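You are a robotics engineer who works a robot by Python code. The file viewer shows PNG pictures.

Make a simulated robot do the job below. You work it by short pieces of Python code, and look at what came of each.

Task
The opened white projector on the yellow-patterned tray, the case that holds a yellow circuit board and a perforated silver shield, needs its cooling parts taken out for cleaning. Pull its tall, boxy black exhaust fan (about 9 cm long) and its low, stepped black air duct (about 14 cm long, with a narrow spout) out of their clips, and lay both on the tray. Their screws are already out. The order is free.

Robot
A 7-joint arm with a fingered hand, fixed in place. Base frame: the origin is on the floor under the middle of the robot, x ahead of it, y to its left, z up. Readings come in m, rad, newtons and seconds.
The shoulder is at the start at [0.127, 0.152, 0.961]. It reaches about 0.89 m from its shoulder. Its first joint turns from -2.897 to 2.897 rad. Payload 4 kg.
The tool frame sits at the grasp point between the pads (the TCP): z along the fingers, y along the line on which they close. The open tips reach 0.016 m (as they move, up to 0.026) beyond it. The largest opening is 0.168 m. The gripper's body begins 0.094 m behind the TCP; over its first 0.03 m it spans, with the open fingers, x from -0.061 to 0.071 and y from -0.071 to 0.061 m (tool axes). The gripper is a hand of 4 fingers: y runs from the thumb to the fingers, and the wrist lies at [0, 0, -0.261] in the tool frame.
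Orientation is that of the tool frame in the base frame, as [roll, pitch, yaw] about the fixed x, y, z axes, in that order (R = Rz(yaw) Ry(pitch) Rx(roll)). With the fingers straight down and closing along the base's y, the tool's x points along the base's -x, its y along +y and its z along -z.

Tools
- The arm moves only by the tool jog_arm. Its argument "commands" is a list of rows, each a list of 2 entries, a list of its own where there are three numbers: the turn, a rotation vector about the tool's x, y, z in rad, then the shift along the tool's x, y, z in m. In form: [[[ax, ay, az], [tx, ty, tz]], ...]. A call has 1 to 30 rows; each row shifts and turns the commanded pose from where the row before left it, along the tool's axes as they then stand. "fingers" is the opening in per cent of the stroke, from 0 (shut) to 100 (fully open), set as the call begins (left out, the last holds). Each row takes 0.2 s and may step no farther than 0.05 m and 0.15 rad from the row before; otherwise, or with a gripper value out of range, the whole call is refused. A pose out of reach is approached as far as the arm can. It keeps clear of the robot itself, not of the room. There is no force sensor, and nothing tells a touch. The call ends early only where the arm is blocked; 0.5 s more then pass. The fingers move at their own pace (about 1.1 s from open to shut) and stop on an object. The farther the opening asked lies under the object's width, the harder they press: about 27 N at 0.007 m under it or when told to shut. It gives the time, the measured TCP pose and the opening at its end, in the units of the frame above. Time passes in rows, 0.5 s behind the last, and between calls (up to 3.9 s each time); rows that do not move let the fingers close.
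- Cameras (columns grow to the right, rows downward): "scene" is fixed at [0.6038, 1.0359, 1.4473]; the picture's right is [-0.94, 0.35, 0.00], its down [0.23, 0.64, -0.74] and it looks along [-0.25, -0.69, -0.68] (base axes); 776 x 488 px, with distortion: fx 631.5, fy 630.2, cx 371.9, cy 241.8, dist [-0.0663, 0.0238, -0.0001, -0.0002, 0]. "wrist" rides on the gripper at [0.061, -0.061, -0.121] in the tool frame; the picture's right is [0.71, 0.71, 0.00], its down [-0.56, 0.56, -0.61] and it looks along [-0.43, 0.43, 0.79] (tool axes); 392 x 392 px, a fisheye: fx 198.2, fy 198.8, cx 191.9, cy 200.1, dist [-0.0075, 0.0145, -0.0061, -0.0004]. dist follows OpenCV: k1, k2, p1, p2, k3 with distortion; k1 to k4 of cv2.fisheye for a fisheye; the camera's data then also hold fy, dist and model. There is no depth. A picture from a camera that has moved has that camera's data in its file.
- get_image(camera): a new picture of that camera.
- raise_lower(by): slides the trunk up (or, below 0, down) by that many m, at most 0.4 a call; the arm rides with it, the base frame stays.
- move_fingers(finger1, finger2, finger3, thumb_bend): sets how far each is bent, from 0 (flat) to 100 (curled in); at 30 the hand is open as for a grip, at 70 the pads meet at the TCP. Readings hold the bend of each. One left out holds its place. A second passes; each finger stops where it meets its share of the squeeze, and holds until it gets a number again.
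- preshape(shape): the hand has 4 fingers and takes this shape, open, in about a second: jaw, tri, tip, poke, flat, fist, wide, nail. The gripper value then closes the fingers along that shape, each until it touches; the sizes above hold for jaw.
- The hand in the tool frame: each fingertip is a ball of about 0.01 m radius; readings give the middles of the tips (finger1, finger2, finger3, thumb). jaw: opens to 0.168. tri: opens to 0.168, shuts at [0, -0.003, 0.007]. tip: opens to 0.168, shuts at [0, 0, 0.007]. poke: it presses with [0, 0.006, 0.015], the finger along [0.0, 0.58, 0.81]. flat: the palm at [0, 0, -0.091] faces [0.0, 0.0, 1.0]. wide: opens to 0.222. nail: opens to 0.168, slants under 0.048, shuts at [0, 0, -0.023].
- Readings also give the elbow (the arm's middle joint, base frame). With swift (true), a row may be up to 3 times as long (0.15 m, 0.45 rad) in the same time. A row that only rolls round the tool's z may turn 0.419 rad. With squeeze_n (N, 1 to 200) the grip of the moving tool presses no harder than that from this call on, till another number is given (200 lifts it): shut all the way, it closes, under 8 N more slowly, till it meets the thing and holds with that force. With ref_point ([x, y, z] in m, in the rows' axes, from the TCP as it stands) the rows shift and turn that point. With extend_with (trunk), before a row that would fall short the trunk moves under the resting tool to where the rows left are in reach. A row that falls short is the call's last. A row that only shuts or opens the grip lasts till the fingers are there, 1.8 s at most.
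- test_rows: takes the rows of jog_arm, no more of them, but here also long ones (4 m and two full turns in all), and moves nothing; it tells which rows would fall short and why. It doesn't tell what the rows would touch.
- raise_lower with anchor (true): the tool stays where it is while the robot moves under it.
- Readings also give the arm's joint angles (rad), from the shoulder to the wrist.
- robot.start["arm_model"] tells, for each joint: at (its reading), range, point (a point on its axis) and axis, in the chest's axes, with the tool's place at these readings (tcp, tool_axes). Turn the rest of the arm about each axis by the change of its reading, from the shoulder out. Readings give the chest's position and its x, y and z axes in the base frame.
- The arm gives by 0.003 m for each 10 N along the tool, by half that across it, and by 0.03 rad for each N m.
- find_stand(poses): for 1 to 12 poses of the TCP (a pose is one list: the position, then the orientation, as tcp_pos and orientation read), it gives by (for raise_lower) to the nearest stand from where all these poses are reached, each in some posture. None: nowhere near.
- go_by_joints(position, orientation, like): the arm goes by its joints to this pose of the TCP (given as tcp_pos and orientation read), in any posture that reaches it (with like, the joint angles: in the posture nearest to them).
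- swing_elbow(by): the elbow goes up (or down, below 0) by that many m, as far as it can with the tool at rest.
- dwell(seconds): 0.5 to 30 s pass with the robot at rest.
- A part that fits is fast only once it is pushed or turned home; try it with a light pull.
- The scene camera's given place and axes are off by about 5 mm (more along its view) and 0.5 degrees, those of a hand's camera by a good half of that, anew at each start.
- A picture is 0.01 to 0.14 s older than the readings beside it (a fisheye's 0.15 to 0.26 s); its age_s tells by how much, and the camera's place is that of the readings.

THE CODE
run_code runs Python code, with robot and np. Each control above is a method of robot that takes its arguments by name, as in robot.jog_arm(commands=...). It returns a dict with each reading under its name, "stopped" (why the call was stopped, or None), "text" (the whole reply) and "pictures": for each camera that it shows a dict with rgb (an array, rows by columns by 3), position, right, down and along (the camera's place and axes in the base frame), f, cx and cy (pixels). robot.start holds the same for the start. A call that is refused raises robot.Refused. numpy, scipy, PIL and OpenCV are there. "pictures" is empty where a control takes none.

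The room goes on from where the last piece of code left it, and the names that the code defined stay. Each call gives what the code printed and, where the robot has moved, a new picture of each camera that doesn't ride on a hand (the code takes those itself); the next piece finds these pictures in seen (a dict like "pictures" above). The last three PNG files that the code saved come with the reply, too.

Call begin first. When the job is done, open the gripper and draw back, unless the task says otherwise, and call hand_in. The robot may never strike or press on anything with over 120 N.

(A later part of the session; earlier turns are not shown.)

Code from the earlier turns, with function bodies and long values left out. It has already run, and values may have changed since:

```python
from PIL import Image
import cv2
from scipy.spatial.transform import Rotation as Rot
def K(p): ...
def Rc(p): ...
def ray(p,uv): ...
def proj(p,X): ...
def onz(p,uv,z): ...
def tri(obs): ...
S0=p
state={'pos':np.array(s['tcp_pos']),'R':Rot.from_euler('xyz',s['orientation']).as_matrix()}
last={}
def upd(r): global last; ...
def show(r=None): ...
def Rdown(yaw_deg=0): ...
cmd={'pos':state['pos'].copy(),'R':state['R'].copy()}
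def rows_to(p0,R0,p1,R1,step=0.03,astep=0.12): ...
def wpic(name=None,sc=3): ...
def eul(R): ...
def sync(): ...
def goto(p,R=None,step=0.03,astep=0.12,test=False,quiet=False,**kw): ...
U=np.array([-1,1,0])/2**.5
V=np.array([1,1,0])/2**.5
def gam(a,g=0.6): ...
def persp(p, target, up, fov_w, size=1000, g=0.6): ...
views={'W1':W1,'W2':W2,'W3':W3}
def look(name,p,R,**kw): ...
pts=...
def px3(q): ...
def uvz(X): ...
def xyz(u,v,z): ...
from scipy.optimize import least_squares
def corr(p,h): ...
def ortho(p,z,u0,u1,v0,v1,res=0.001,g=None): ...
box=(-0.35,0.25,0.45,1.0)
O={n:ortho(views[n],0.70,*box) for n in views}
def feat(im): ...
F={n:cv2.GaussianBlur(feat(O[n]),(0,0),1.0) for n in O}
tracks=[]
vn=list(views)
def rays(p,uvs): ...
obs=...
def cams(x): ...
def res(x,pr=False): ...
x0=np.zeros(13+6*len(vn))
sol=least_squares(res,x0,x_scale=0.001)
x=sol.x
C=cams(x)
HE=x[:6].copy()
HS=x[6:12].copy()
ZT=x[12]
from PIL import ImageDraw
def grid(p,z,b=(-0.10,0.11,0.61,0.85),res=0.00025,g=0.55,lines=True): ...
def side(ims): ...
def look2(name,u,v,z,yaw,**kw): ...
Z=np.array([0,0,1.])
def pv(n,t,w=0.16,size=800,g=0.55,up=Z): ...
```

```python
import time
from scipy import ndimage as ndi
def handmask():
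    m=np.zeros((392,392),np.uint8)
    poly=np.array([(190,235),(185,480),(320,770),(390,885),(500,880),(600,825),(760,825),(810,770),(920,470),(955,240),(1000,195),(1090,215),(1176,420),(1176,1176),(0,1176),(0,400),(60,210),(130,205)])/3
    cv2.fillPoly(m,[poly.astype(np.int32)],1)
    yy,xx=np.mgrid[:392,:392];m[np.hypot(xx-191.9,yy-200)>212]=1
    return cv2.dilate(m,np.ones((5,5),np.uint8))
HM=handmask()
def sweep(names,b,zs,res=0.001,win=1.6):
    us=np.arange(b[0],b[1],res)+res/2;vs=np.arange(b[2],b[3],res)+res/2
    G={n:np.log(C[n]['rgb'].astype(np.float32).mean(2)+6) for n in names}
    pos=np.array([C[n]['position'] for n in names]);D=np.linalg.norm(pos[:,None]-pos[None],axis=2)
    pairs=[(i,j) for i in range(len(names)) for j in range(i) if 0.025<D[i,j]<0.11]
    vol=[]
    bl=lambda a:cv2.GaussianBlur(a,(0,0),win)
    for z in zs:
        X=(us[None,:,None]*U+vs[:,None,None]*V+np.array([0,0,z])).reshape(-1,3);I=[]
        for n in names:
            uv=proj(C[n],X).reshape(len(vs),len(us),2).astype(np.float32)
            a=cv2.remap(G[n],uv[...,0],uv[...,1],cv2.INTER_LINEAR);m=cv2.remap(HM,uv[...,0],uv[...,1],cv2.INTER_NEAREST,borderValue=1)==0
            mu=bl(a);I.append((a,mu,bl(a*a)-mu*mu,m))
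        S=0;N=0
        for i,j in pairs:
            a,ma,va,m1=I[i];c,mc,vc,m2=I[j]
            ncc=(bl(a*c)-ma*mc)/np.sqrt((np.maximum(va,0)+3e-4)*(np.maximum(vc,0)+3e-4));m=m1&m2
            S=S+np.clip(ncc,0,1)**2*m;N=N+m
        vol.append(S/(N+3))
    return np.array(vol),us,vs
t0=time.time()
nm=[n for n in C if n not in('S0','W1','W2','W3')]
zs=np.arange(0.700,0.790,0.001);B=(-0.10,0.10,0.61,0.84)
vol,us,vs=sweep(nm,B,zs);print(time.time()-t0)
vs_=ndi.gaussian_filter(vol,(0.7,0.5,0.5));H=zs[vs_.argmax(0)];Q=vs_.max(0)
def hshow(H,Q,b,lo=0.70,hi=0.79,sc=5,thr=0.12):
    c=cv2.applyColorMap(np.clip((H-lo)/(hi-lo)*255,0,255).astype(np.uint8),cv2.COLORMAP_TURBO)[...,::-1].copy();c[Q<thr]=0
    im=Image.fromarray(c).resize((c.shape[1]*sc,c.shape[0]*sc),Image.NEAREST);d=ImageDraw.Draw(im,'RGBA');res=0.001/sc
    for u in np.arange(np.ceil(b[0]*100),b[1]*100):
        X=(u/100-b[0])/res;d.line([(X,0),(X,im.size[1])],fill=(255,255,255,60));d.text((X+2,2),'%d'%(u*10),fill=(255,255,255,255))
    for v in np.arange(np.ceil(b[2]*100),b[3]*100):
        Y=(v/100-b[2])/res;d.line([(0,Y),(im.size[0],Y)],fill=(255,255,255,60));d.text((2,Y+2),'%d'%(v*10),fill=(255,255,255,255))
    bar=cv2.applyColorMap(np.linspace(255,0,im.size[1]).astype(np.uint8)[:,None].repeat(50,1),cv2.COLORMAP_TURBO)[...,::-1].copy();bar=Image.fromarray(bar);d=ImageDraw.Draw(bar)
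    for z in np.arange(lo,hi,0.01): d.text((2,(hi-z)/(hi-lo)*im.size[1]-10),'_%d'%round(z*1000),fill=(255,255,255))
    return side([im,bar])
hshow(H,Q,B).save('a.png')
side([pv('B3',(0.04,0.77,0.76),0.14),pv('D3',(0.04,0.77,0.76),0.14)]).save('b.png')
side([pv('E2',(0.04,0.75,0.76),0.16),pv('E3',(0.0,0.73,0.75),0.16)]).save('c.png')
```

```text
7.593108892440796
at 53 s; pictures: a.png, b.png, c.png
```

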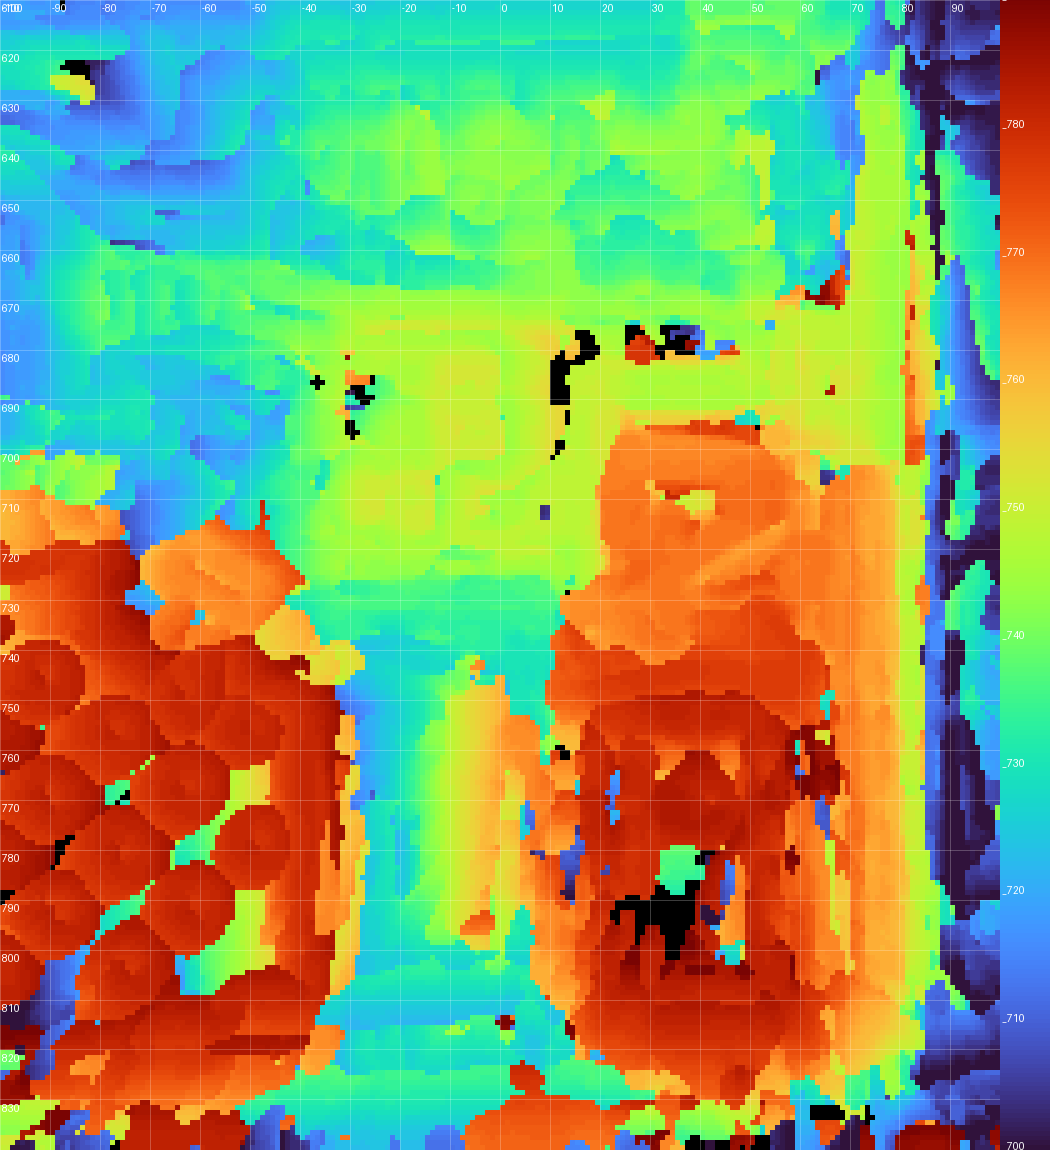

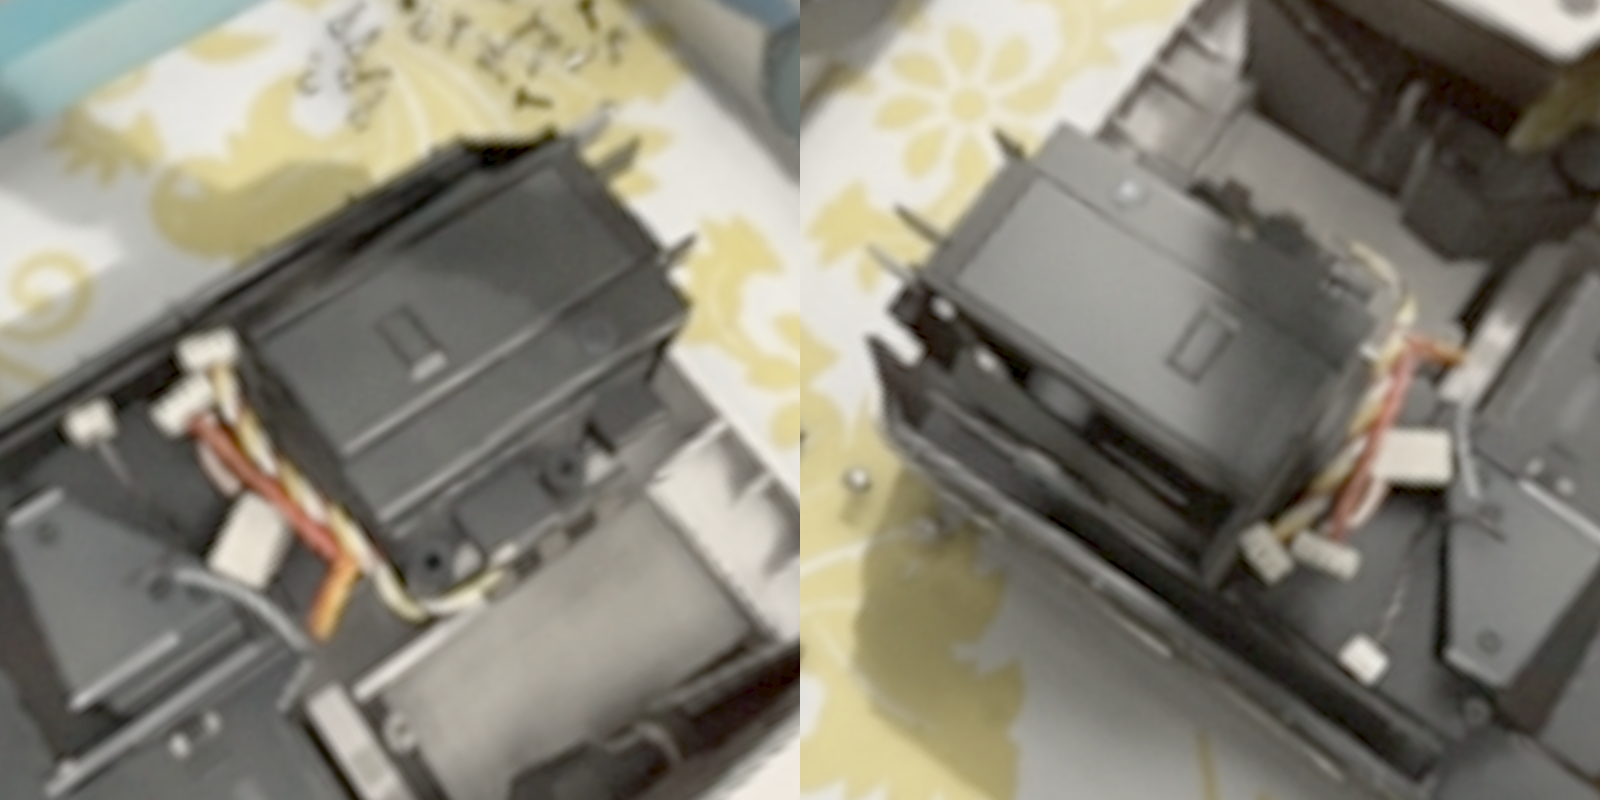

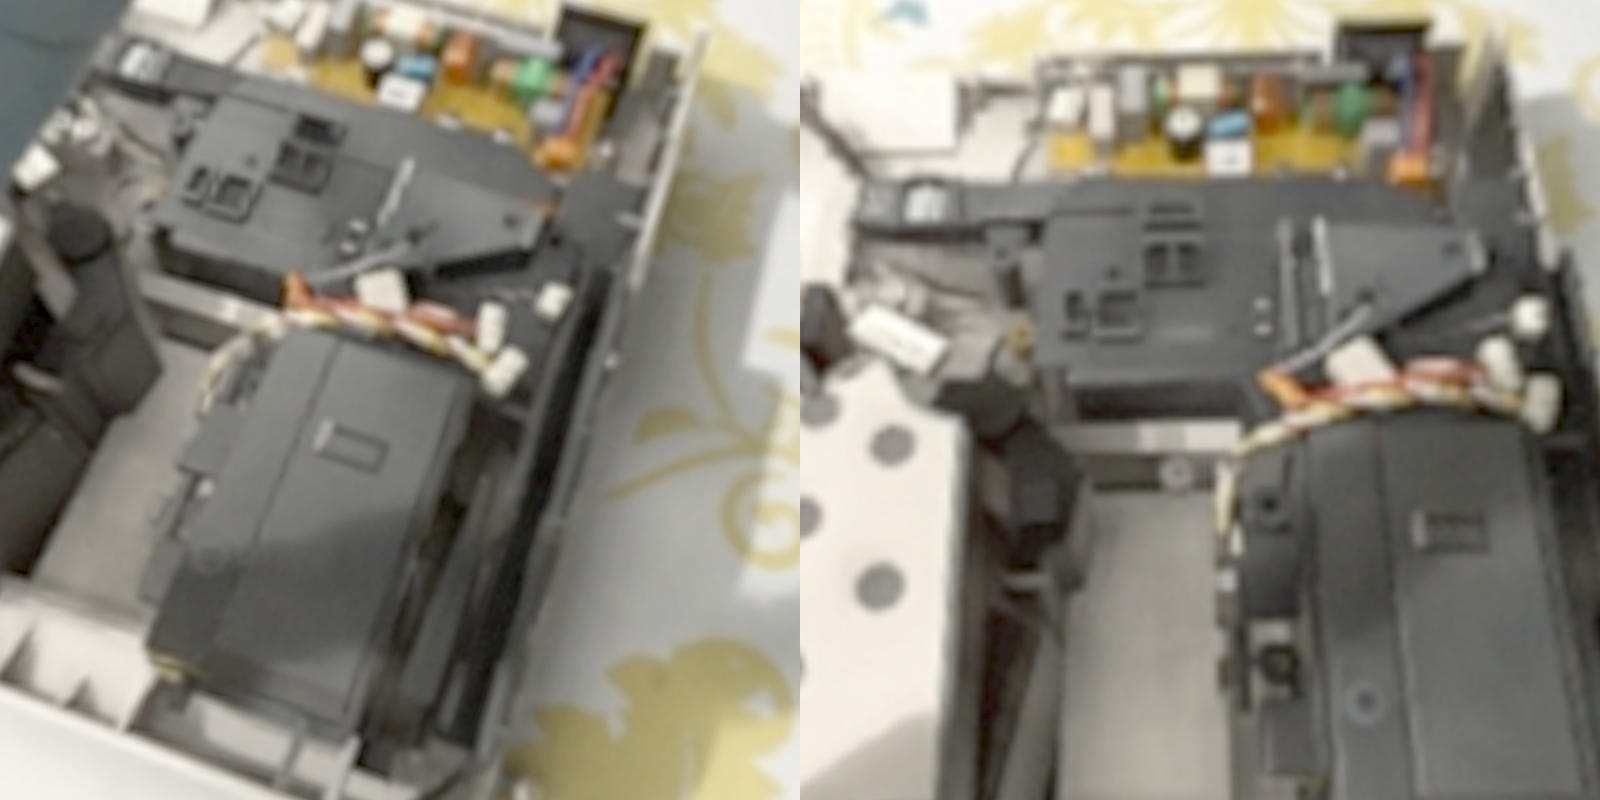

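```python
goto(xyz(0.08,0.66,0.89),Rdown(45),astep=0.14)
ZR=[[[0,0,0],[0,0,0]]]
def fing(pc,n=1,**kw):
    r=upd(robot.jog_arm(commands=ZR*n,fingers=pc,**kw));return r
for sh in ['jaw','tri','nail','tip']:
    r=upd(robot.preshape(shape=sh));print(sh,r['width'],r['bend'],r['fingertips'])
    for pc in [50,25]:
        r=fing(pc,3);print('  ',pc,r['width'],r['bend'],r['fingertips'])
sc=robot.get_image(camera='scene')['pictures']['scene']
def crop(p,X,h=90,sc=5,g=0.8):
    c=proj(p,X)[0];return Image.fromarray(gam(p['rgb'],g)).crop((int(c[0]-h),int(c[1]-h),int(c[0]+h),int(c[1]+h))).resize((2*h*sc,2*h*sc),Image.LANCZOS)
crop(sc,state['pos']+[0,0,0.05],110).save('a.png');wpic('b.png',2)
```

```text
stop None t 54.7 pos [0.4091, 0.5214, 0.8881] ori [-3.137, 0.004, -2.36] w 0.1624 bend [0.0, 0.0, 0.0, 4.0]
jaw 0.1665 [30.0, 30.0, 30.0, 31.0] [[0.0942, -0.0001, 0.0056], [0.0, 0.093, 0.0065], [-0.0939, 0.0003, 0.006], [-0.0004, -0.0942, 0.0067]]
   50 0.0834 [50.0, 50.0, 50.0, 50.0] [[0.0504, 0.0, 0.0072], [0.0003, 0.0515, 0.0072], [-0.0501, 0.0002, 0.0069], [-0.0001, -0.0505, 0.007]]
   25 0.0401 [60.0, 60.0, 60.0, 60.0] [[0.03, 0.0002, 0.0066], [0.0006, 0.0296, 0.0065], [-0.0304, -0.0013, 0.0072], [0.0005, -0.0304, 0.0071]]
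tri 0.1663 [31.0, 31.0, 31.0, 31.0] [[0.0922, 0.0002, 0.0076], [-0.0005, 0.092, 0.0073], [-0.0922, -0.0004, 0.0068], [-0.0004, -0.0912, 0.0068]]
   50 0.0837 [50.0, 50.0, 50.0, 50.0] [[0.0521, 0.0005, 0.0065], [0.0004, 0.0524, 0.007], [-0.0519, -0.0007, 0.0055], [0.0, -0.0507, 0.0073]]
   25 0.0406 [61.0, 61.0, 61.0, 60.0] [[0.0291, 0.0004, 0.0057], [0.0002, 0.0288, 0.0059], [-0.0292, -0.0004, 0.006], [0.0006, -0.0288, 0.0056]]
nail 0.1677 [13.0, 31.0, 13.0, 30.0] [[0.1148, 0.0001, -0.0043], [-0.0004, 0.0928, 0.0065], [-0.1153, 0.0001, -0.0059], [0.0002, -0.093, 0.0065]]
   50 0.0827 [5.0, 50.0, 5.0, 50.0] [[0.1233, 0.0003, -0.0118], [0.0002, 0.0512, 0.0074], [-0.1244, 0.0, -0.0123], [0.0005, -0.0512, 0.0074]]
   25 0.0418 [4.0, 66.0, 5.0, 45.0] [[0.1255, 0.0, -0.0128], [0.0008, 0.03, -0.0228], [-0.1244, 0.0, -0.0123], [-0.0003, -0.031, -0.0223]]
tip 0.165 [4.0, 32.0, 5.0, 31.0] [[0.1239, 0.0002, -0.0129], [0.0001, 0.0891, 0.0086], [-0.1244, 0.0, -0.0123], [0.0002, -0.0915, 0.0065]]
   50 0.0837 [5.0, 50.0, 4.0, 50.0] [[0.1239, 0.0002, -0.0114], [-0.0007, 0.0503, 0.0068], [-0.1244, -0.0001, -0.0135], [-0.0004, -0.0513, 0.007]]
   25 0.0411 [4.0, 60.0, 5.0, 60.0] [[0.1243, -0.0005, -0.0132], [0.0014, 0.0294, 0.0062], [-0.1244, -0.0001, -0.0135], [0.0002, -0.0305, 0.0076]]
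at 73 s; pictures: scene, a.png, b.png
```

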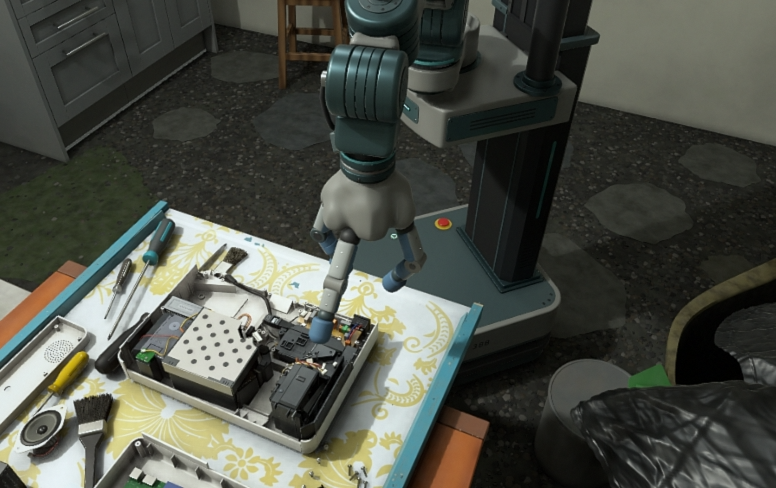

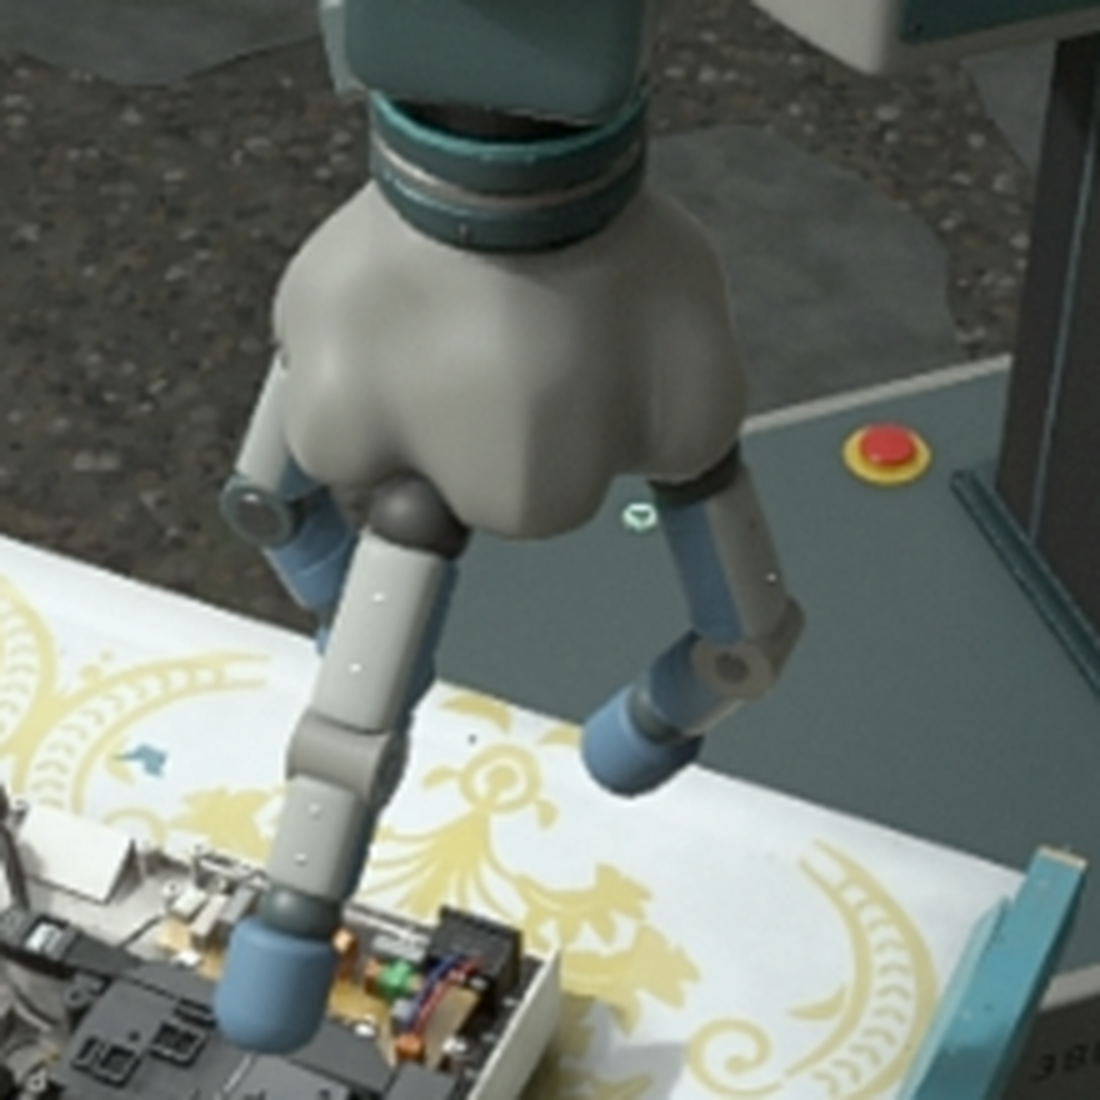

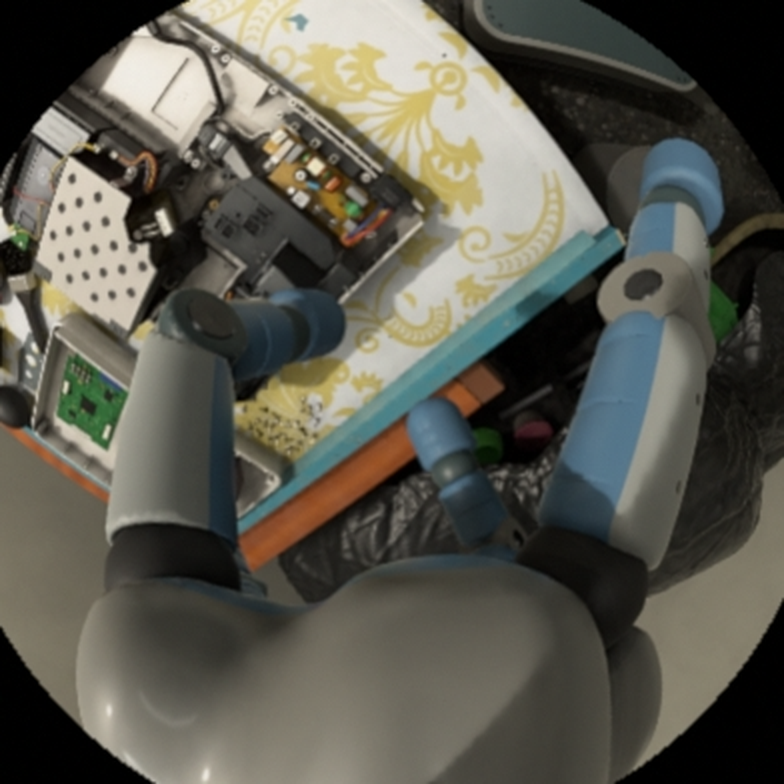

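```python
def xsec(names,axis,a0,a1,c0,c1,z0=0.72,z1=0.795,res=0.00025,sc=2):
    A=np.arange(a0,a1,res);Zs=np.arange(z1,z0,-res);cs=np.linspace(c0,c1,9);S=0;N=0
    e1,e2=(U,V) if axis=='u' else (V,U)
    for n in names:
        G=np.log(C[n]['rgb'].astype(np.float32).mean(2)+8);acc=0;ok=1
        for c in cs:
            X=A[None,:,None]*e1+c*e2+Zs[:,None,None]*Z
            uv=proj(C[n],X.reshape(-1,3)).reshape(len(Zs),len(A),2).astype(np.float32)
            acc=acc+cv2.remap(G,uv[...,0],uv[...,1],cv2.INTER_CUBIC)/len(cs)
            ok=ok*(cv2.remap(HM,uv[...,0],uv[...,1],cv2.INTER_NEAREST,borderValue=1)==0)
        g=ndi.gaussian_gradient_magnitude(acc,1.0);g=np.tanh(g/0.03)
        S=S+g*ok;N=N+ok
    M=S/(N+1);M=(M-np.percentile(M,5))/(M.max()-np.percentile(M,5))
    im=Image.fromarray((np.clip(M,0,1)**1.5*255).astype(np.uint8)).convert('RGB').resize((len(A)*sc,len(Zs)*sc),Image.BICUBIC);d=ImageDraw.Draw(im,'RGBA');r=res/sc
    for u in np.arange(np.ceil(a0*100),a1*100):
        X=(u/100-a0)/r;d.line([(X,0),(X,im.size[1])],fill=(0,255,255,60));d.text((X+2,2),'%d'%(u*10),fill=(255,80,80,255))
    for z in np.arange(np.ceil(z0*100),z1*100):
        Y=(z1-z/100)/r;d.line([(0,Y),(im.size[0],Y)],fill=(0,255,255,60));d.text((2,Y+2),'%d'%(z*10),fill=(255,80,80,255))
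    return im
def stack(ims):
    W=max(i.size[0] for i in ims);H=sum(i.size[1] for i in ims);o=Image.new('RGB',(W,H));y=0
    for i in ims:o.paste(i,(0,y));y+=i.size[1]
    return o
stack([xsec(nm,'u',-0.02,0.10,0.766,0.778,z0=0.735),xsec(nm,'u',-0.02,0.10,0.783,0.797,z0=0.735)]).save('a.png')
grid(C['W1'],ZT,b=(-0.42,0.22,0.44,0.95),res=0.0005,g=1.0,lines=False).save('b.png')
side([grid(C[n],0.766,b=(-0.01,0.09,0.72,0.83),res=0.0002) for n in['B3','E3','D3']]).save('c.png')
for n in['B3','E3','D3']:print(uvz(C[n]['position']))
```

```text
[-0.0161  0.7317  0.93  ]
[-0.0001  0.8226  0.9298]
[0.0745 0.7454 0.9288]
at 73 s; pictures: a.png, b.png, c.png
```

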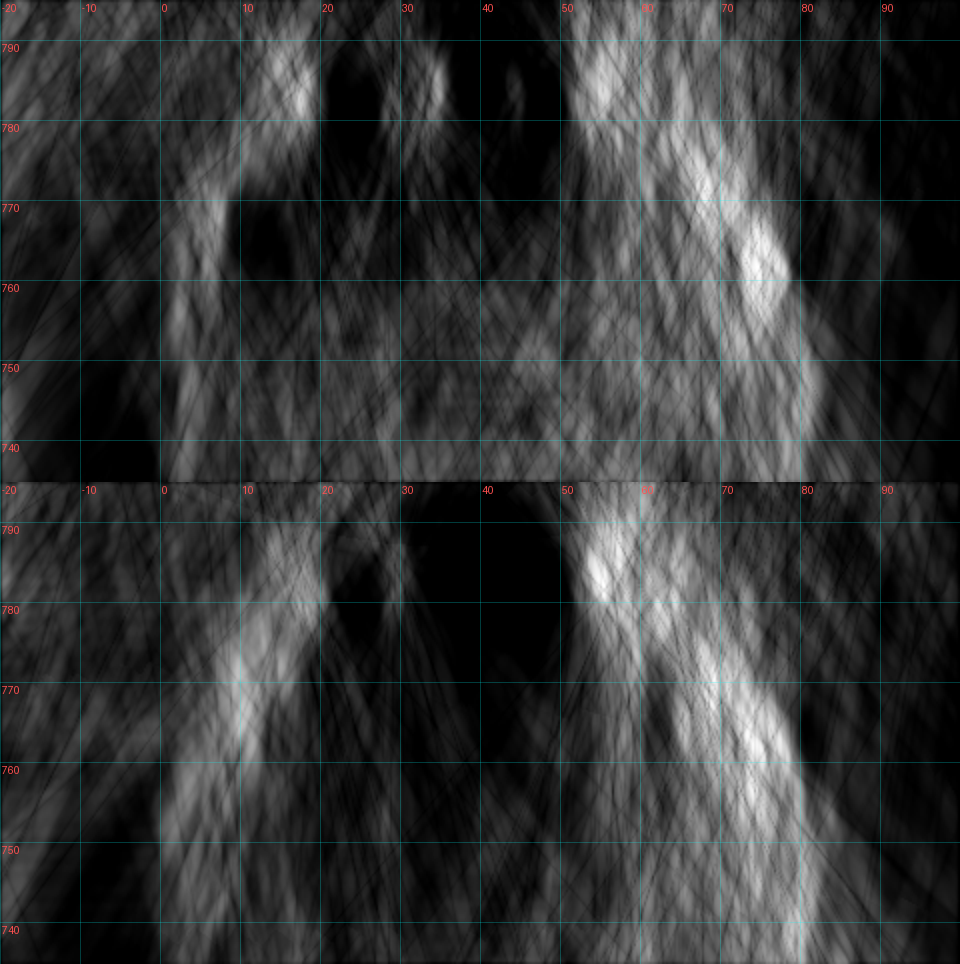

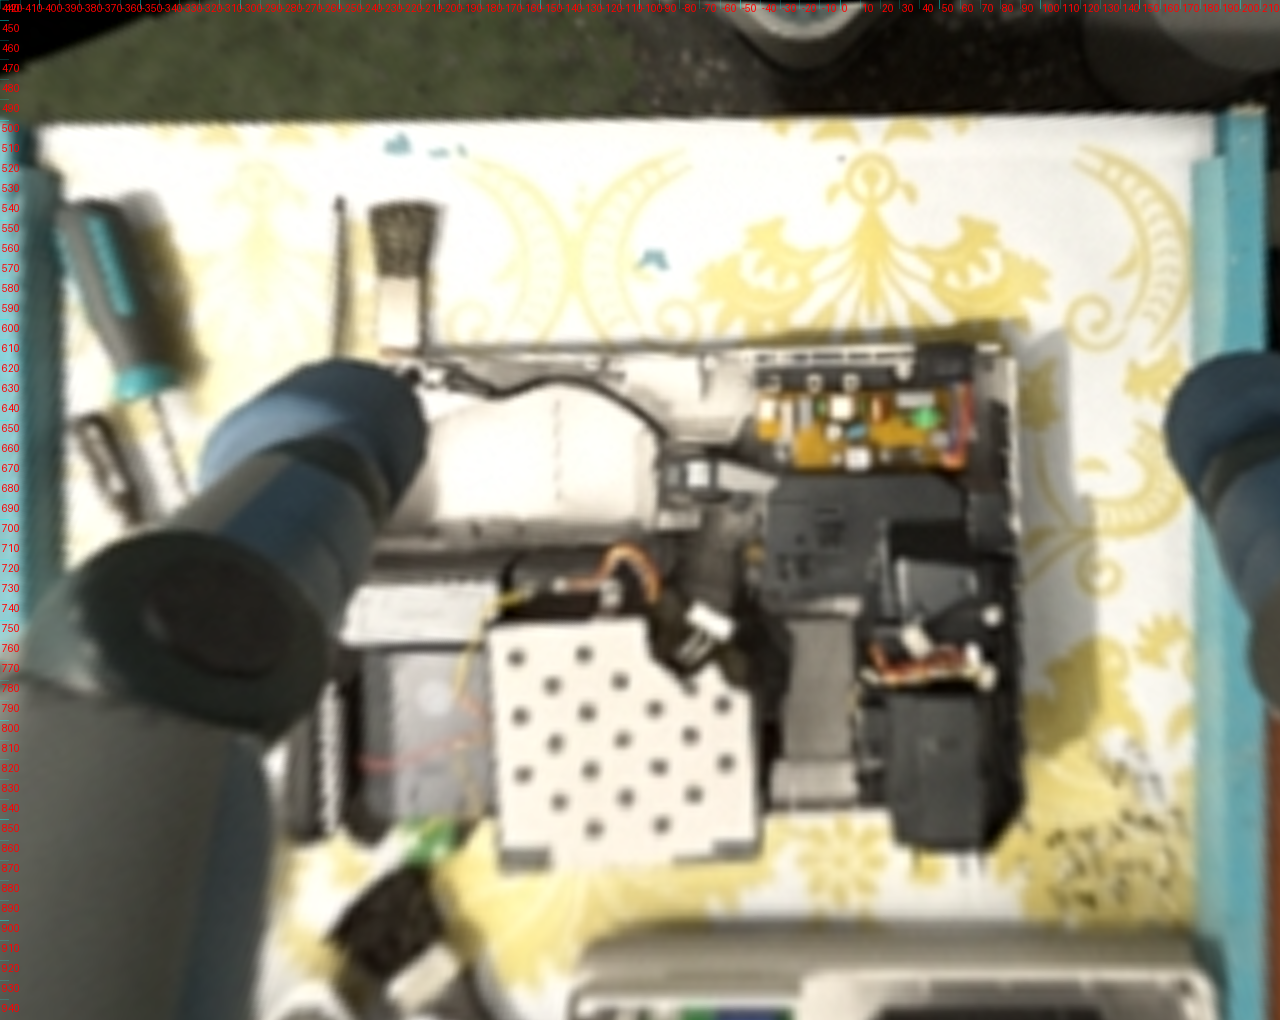

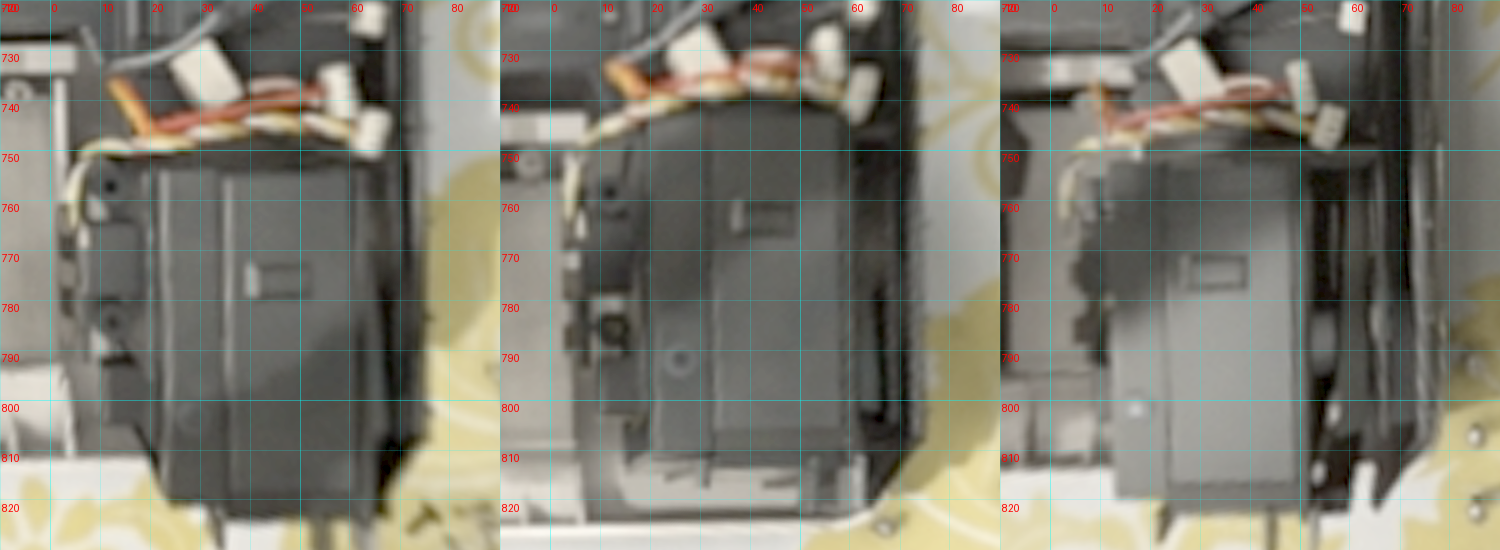

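```python
def Raxes(y,z):
    z=np.array(z,float);z/=np.linalg.norm(z);y=np.array(y,float);y=y-z*(y@z);y/=np.linalg.norm(y)
    return np.stack([np.cross(y,z),y,z],1)
def lean(deg,d=V): return np.sin(np.radians(deg))*d-np.cos(np.radians(deg))*Z
U2=U*np.cos(0.015)-V*np.sin(0.015);V2=V*np.cos(0.015)+U*np.sin(0.015)
RF=Raxes(-U2,lean(9,V2))
def tips(r=None):
    r=r or last;R=Rot.from_euler('xyz',r['orientation']).as_matrix()
    return np.array([uvz(np.array(r['tcp_pos'])+R@np.array(t)) for t in r['fingertips']])
def rep():
    print('t',last['clock'],'tcp uvz',uvz(state['pos']),'err',np.round((uvz(state['pos'])-uvz(cmd['pos']))*1000,1),'rot err',np.round(Rot.from_matrix(cmd['R'].T@state['R']).as_rotvec(),3),'w',last['width'],last['bend'],'tips',tips()[[1,3]].tolist() and np.round(tips()[[1,3]]*1000,1).tolist())
def tipgo(u,v,z,R,**kw): return goto(xyz(u,v,z)-R[:,2]*0.007,R,quiet=True,**kw)
fing(29)
goto(xyz(0.04,0.70,0.87),Rdown(-45),astep=0.14,quiet=True)
goto(xyz(0.04,0.72,0.86),Rdown(-135),astep=0.14,quiet=True)
print(goto(xyz(0.037,0.780,0.83),RF,test=True))
tipgo(0.037,0.781,0.81,RF,step=0.015);upd(robot.dwell(seconds=0.5));rep();print(last['text'])
def snap(name):
    views[name]=wpic();C[name]=corr(views[name],HE)
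    sc=robot.get_image(camera='scene')['pictures']['scene'];C['s'+name]=corr(sc,HS);return C[name],C['s'+name]
def both(name,t,w=0.14,fn='a.png',size=800):
    snap(name);side([pv(name,t,w,size),pv('s'+name,t,w*1.2,size,g=0.7)]).save(fn)
both('g1',(0.037,0.78,0.785))
```

```text
every row is in reach
fingertips at the last pose, as now bent (base frame): [[0.609, 0.663, 0.862], [0.55, 0.554, 0.822], [0.438, 0.487, 0.822], [0.502, 0.601, 0.822]]
t 80.9 tcp uvz [0.0342 0.7818 0.8163] err [-2.8  1.9 -0.6] rot err [-0.003  0.007  0.002] w 0.0476 [4.0, 58.0, 5.0, 59.0] tips [[-0.1, 783.4, 809.4], [67.6, 782.2, 809.0]]
clock: 80.9
tcp_pos: [0.5287, 0.577, 0.8163]
orientation: [3.139, -0.164, 0.798]
width: 0.0476
shape: tip
bend: [4.0, 58.0, 5.0, 59.0]
fingertips: [[0.1243, -0.0005, -0.0132], [0.0, 0.0343, 0.0071], [-0.1244, -0.0001, -0.0135], [-0.0004, -0.0335, 0.0072]]
joint angles: [-1.089, 0.251, 1.143, 0.702, 0.017, 1.136, 1.595]
elbow: [0.3037, 0.3361, 1.1174]
trunk travel left (down, up): [-0.525, 0.065]
chest position: [-0.001, -0.0004, 1.0402]
chest axes: [[1.0, 0.0, 0.0], [0.0, 1.0, -0.0002], [0.0, 0.0002, 1.0]]
at 81 s; pictures: scene, a.png
```

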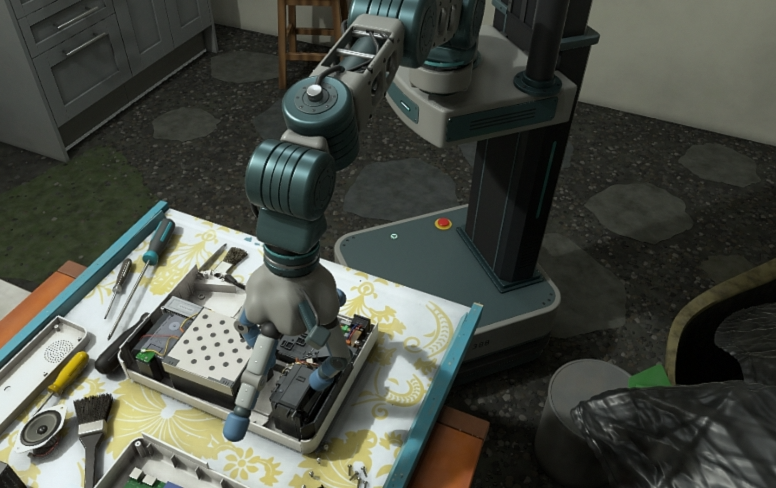

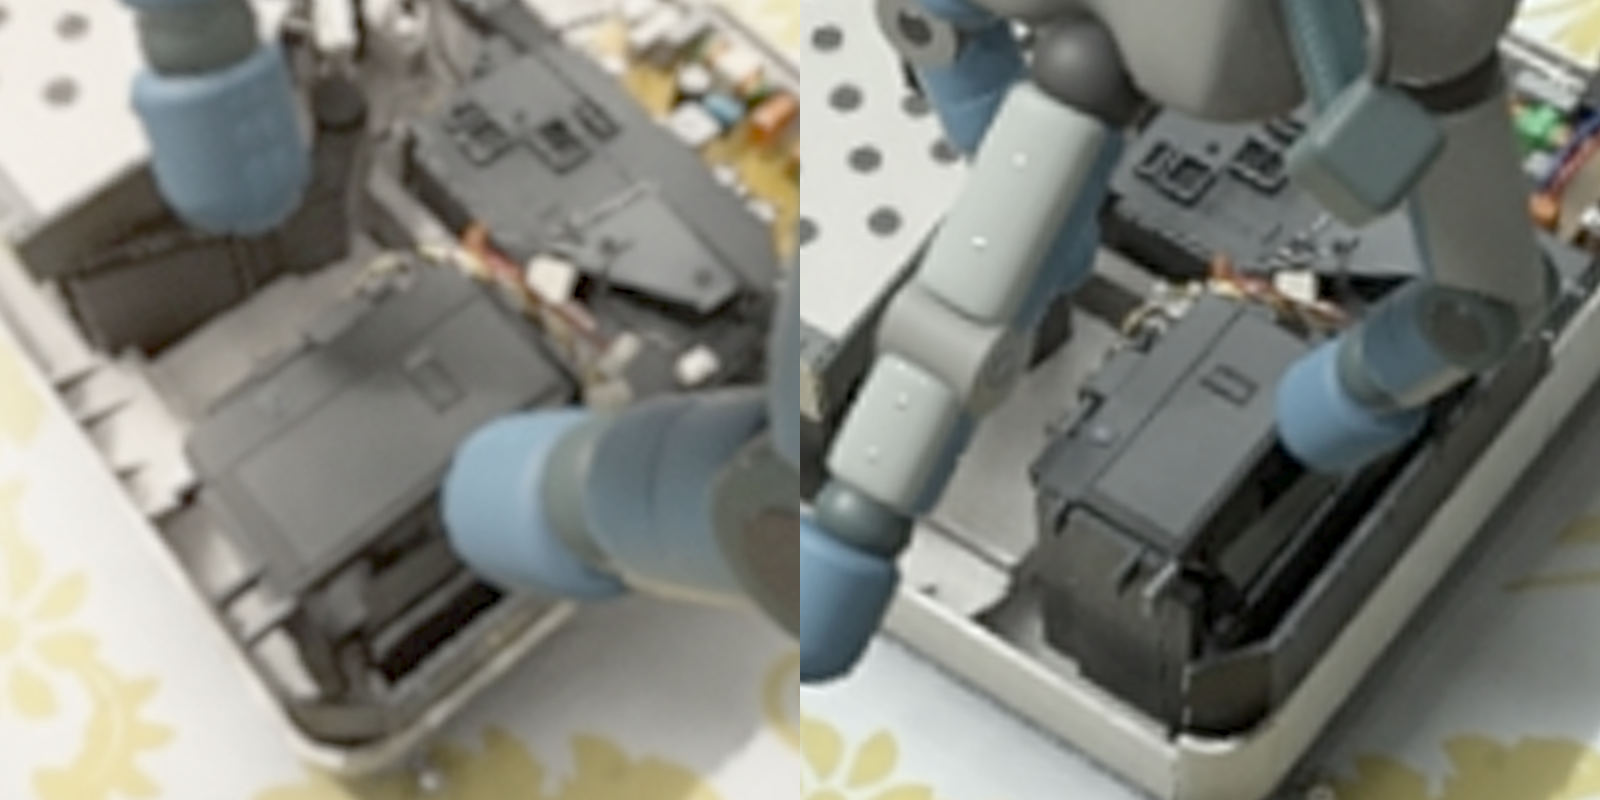

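```python
sync()
for z in [0.795,0.785,0.780,0.777,0.774]:
    tipgo(0.037,0.781,z,RF,step=0.008);rep()
both('g2',(0.037,0.78,0.775))
```

```text
t 81.8 tcp uvz [0.0367 0.7777 0.8024] err [-0.3 -2.2  0.5] rot err [-0.    -0.005  0.004] w 0.0476 [4.0, 58.0, 5.0, 59.0] tips [[2.4, 779.2, 795.4], [70.2, 778.1, 795.2]]
t 82.6 tcp uvz [0.0378 0.7769 0.7927] err [ 0.8 -3.   0.8] rot err [ 0.001 -0.003  0.003] w 0.0476 [4.0, 58.0, 5.0, 59.0] tips [[3.6, 778.4, 785.6], [71.3, 777.2, 785.6]]
t 83.1 tcp uvz [0.0383 0.7772 0.7865] err [ 1.3 -2.7 -0.4] rot err [ 0.004 -0.006  0.003] w 0.0476 [4.0, 58.0, 5.0, 59.0] tips [[4.0, 778.7, 779.3], [71.8, 777.5, 779.5]]
t 83.6 tcp uvz [0.0387 0.777  0.7832] err [ 1.7 -2.9 -0.7] rot err [ 0.004 -0.006  0.003] w 0.0476 [4.0, 58.0, 5.0, 59.0] tips [[4.4, 778.5, 776.0], [72.2, 777.3, 776.2]]
t 84.2 tcp uvz [0.0391 0.776  0.7799] err [ 2.1 -3.9 -1. ] rot err [ 0.001 -0.002  0.004] w 0.0476 [4.0, 58.0, 5.0, 59.0] tips [[4.8, 777.5, 772.8], [72.6, 776.4, 772.8]]
at 84 s; pictures: scene, a.png
```

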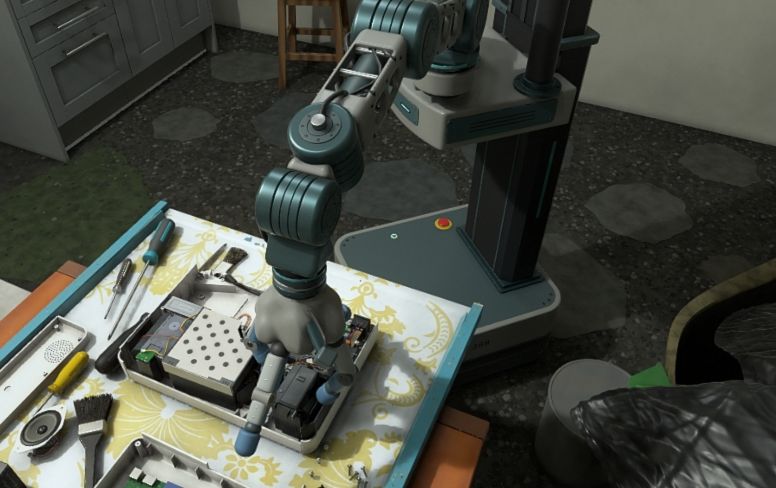

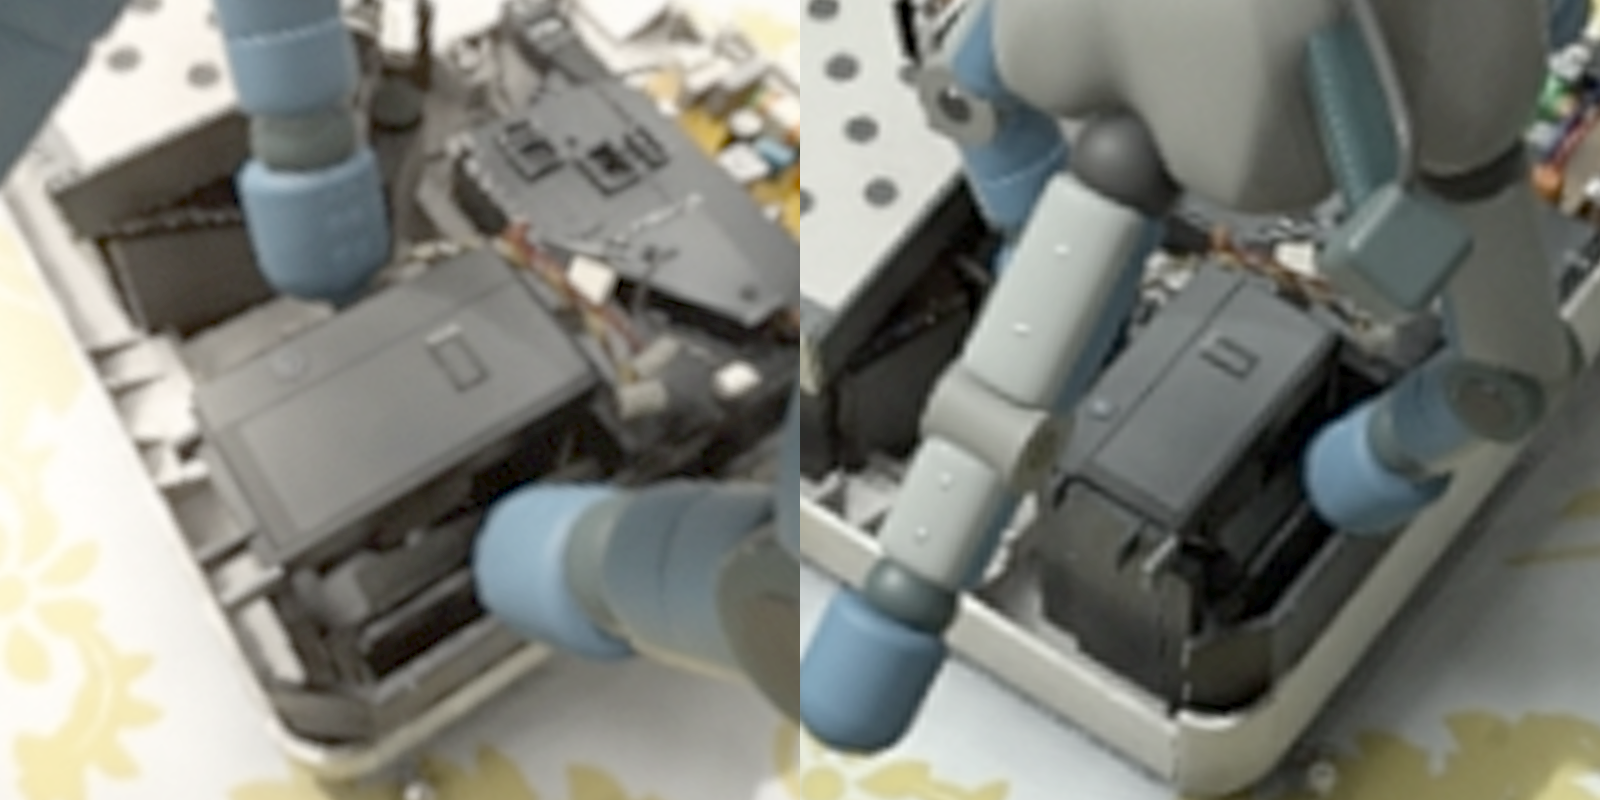

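```python
sync()
tipgo(0.037,0.780,0.773,RF,step=0.008);rep()
r=fing(0,1);rep()
upd(robot.dwell(seconds=0.5));rep()
print(last['text'])
both('g3',(0.037,0.78,0.775))
```

```text
t 84.7 tcp uvz [0.0367 0.7799 0.7811] err [-0.3  1.   1.2] rot err [ 0.004 -0.004 -0.007] w 0.0477 [4.0, 58.0, 5.0, 59.0] tips [[2.4, 781.7, 774.0], [70.2, 779.8, 774.0]]
t 86.0 tcp uvz [0.0392 0.7806 0.7808] err [2.3 1.7 0.9] rot err [ 0.009 -0.002 -0.006] w 0.0366 [14.0, 62.0, 15.0, 61.0] tips [[12.6, 782.3, 774.6], [68.3, 781.9, 774.3]]
t 86.5 tcp uvz [0.0392 0.7805 0.7808] err [2.2 1.6 0.9] rot err [ 0.011 -0.002 -0.006] w 0.0366 [21.0, 62.0, 23.0, 61.0] tips [[12.6, 782.2, 774.5], [68.3, 781.8, 774.3]]
clock: 86.5
tcp_pos: [0.5242, 0.5796, 0.7808]
orientation: [-3.131, -0.155, 0.806]
width: 0.0366
shape: tip
bend: [21.0, 62.0, 23.0, 61.0]
fingertips: [[0.105, 0.0, 0.0011], [0.0002, 0.0267, 0.0061], [-0.1035, 0.0002, 0.0027], [0.0009, -0.029, 0.007]]
joint angles: [-1.107, 0.278, 1.197, 0.705, -0.01, 1.086, 1.602]
elbow: [0.3096, 0.3381, 1.0962]
trunk travel left (down, up): [-0.52, 0.07]
chest position: [-0.0015, 0.0003, 1.0353]
chest axes: [[1.0, 0.0001, 0.0002], [-0.0001, 1.0, -0.0003], [-0.0002, 0.0003, 1.0]]
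at 87 s; pictures: scene, a.png
```

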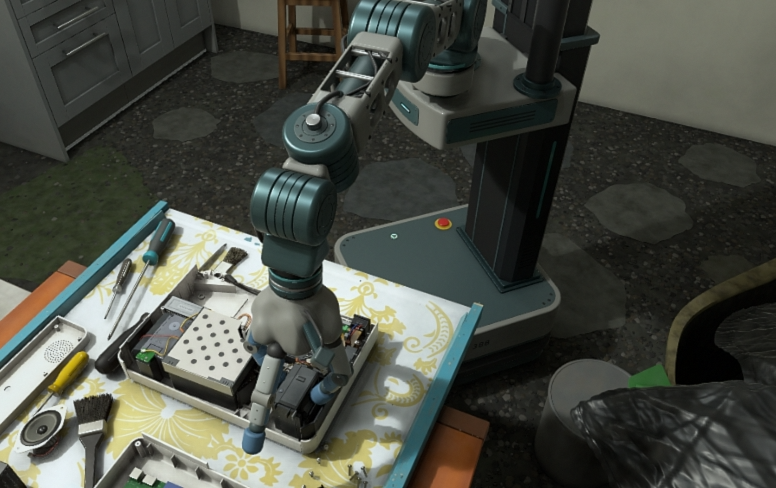

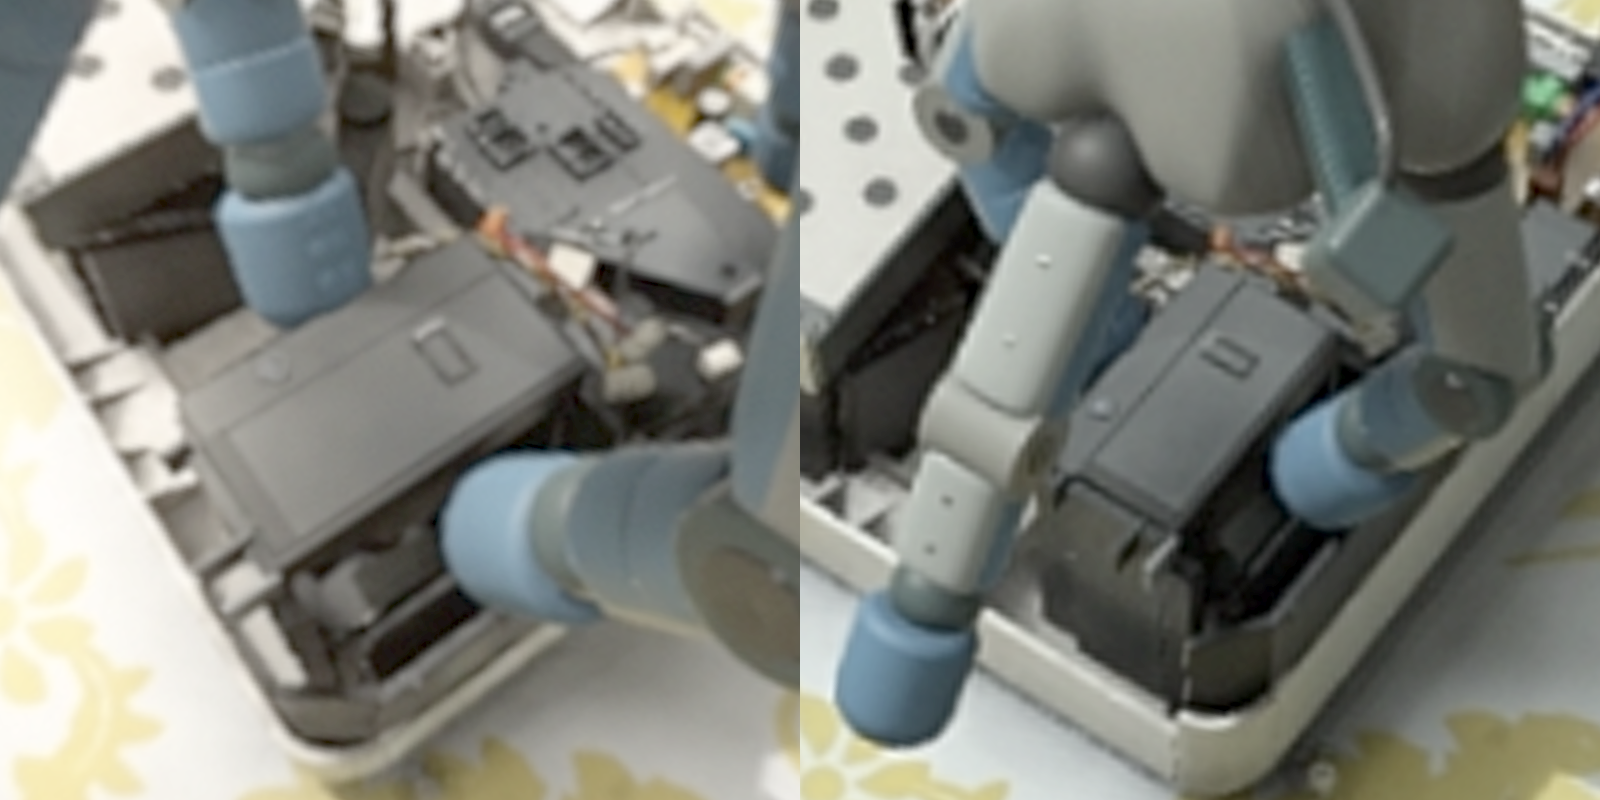

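```python
upd(robot.dwell(seconds=1.0));rep();print(np.round(tips()*1000,1))
both('g4',(0.037,0.75,0.775),w=0.25)
```

```text
t 87.5 tcp uvz [0.0391 0.7806 0.7808] err [2.1 1.7 0.9] rot err [ 0.011 -0.002 -0.006] w 0.0367 [25.0, 62.0, 28.0, 61.0] tips [[12.5, 782.3, 774.5], [68.2, 781.9, 774.3]]
[[ 40.9 879.8 792.4]
 [ 12.5 782.3 774.5]
 [ 36.6 685.7 760.7]
 [ 68.2 781.9 774.3]]
at 88 s; pictures: scene, a.png
```

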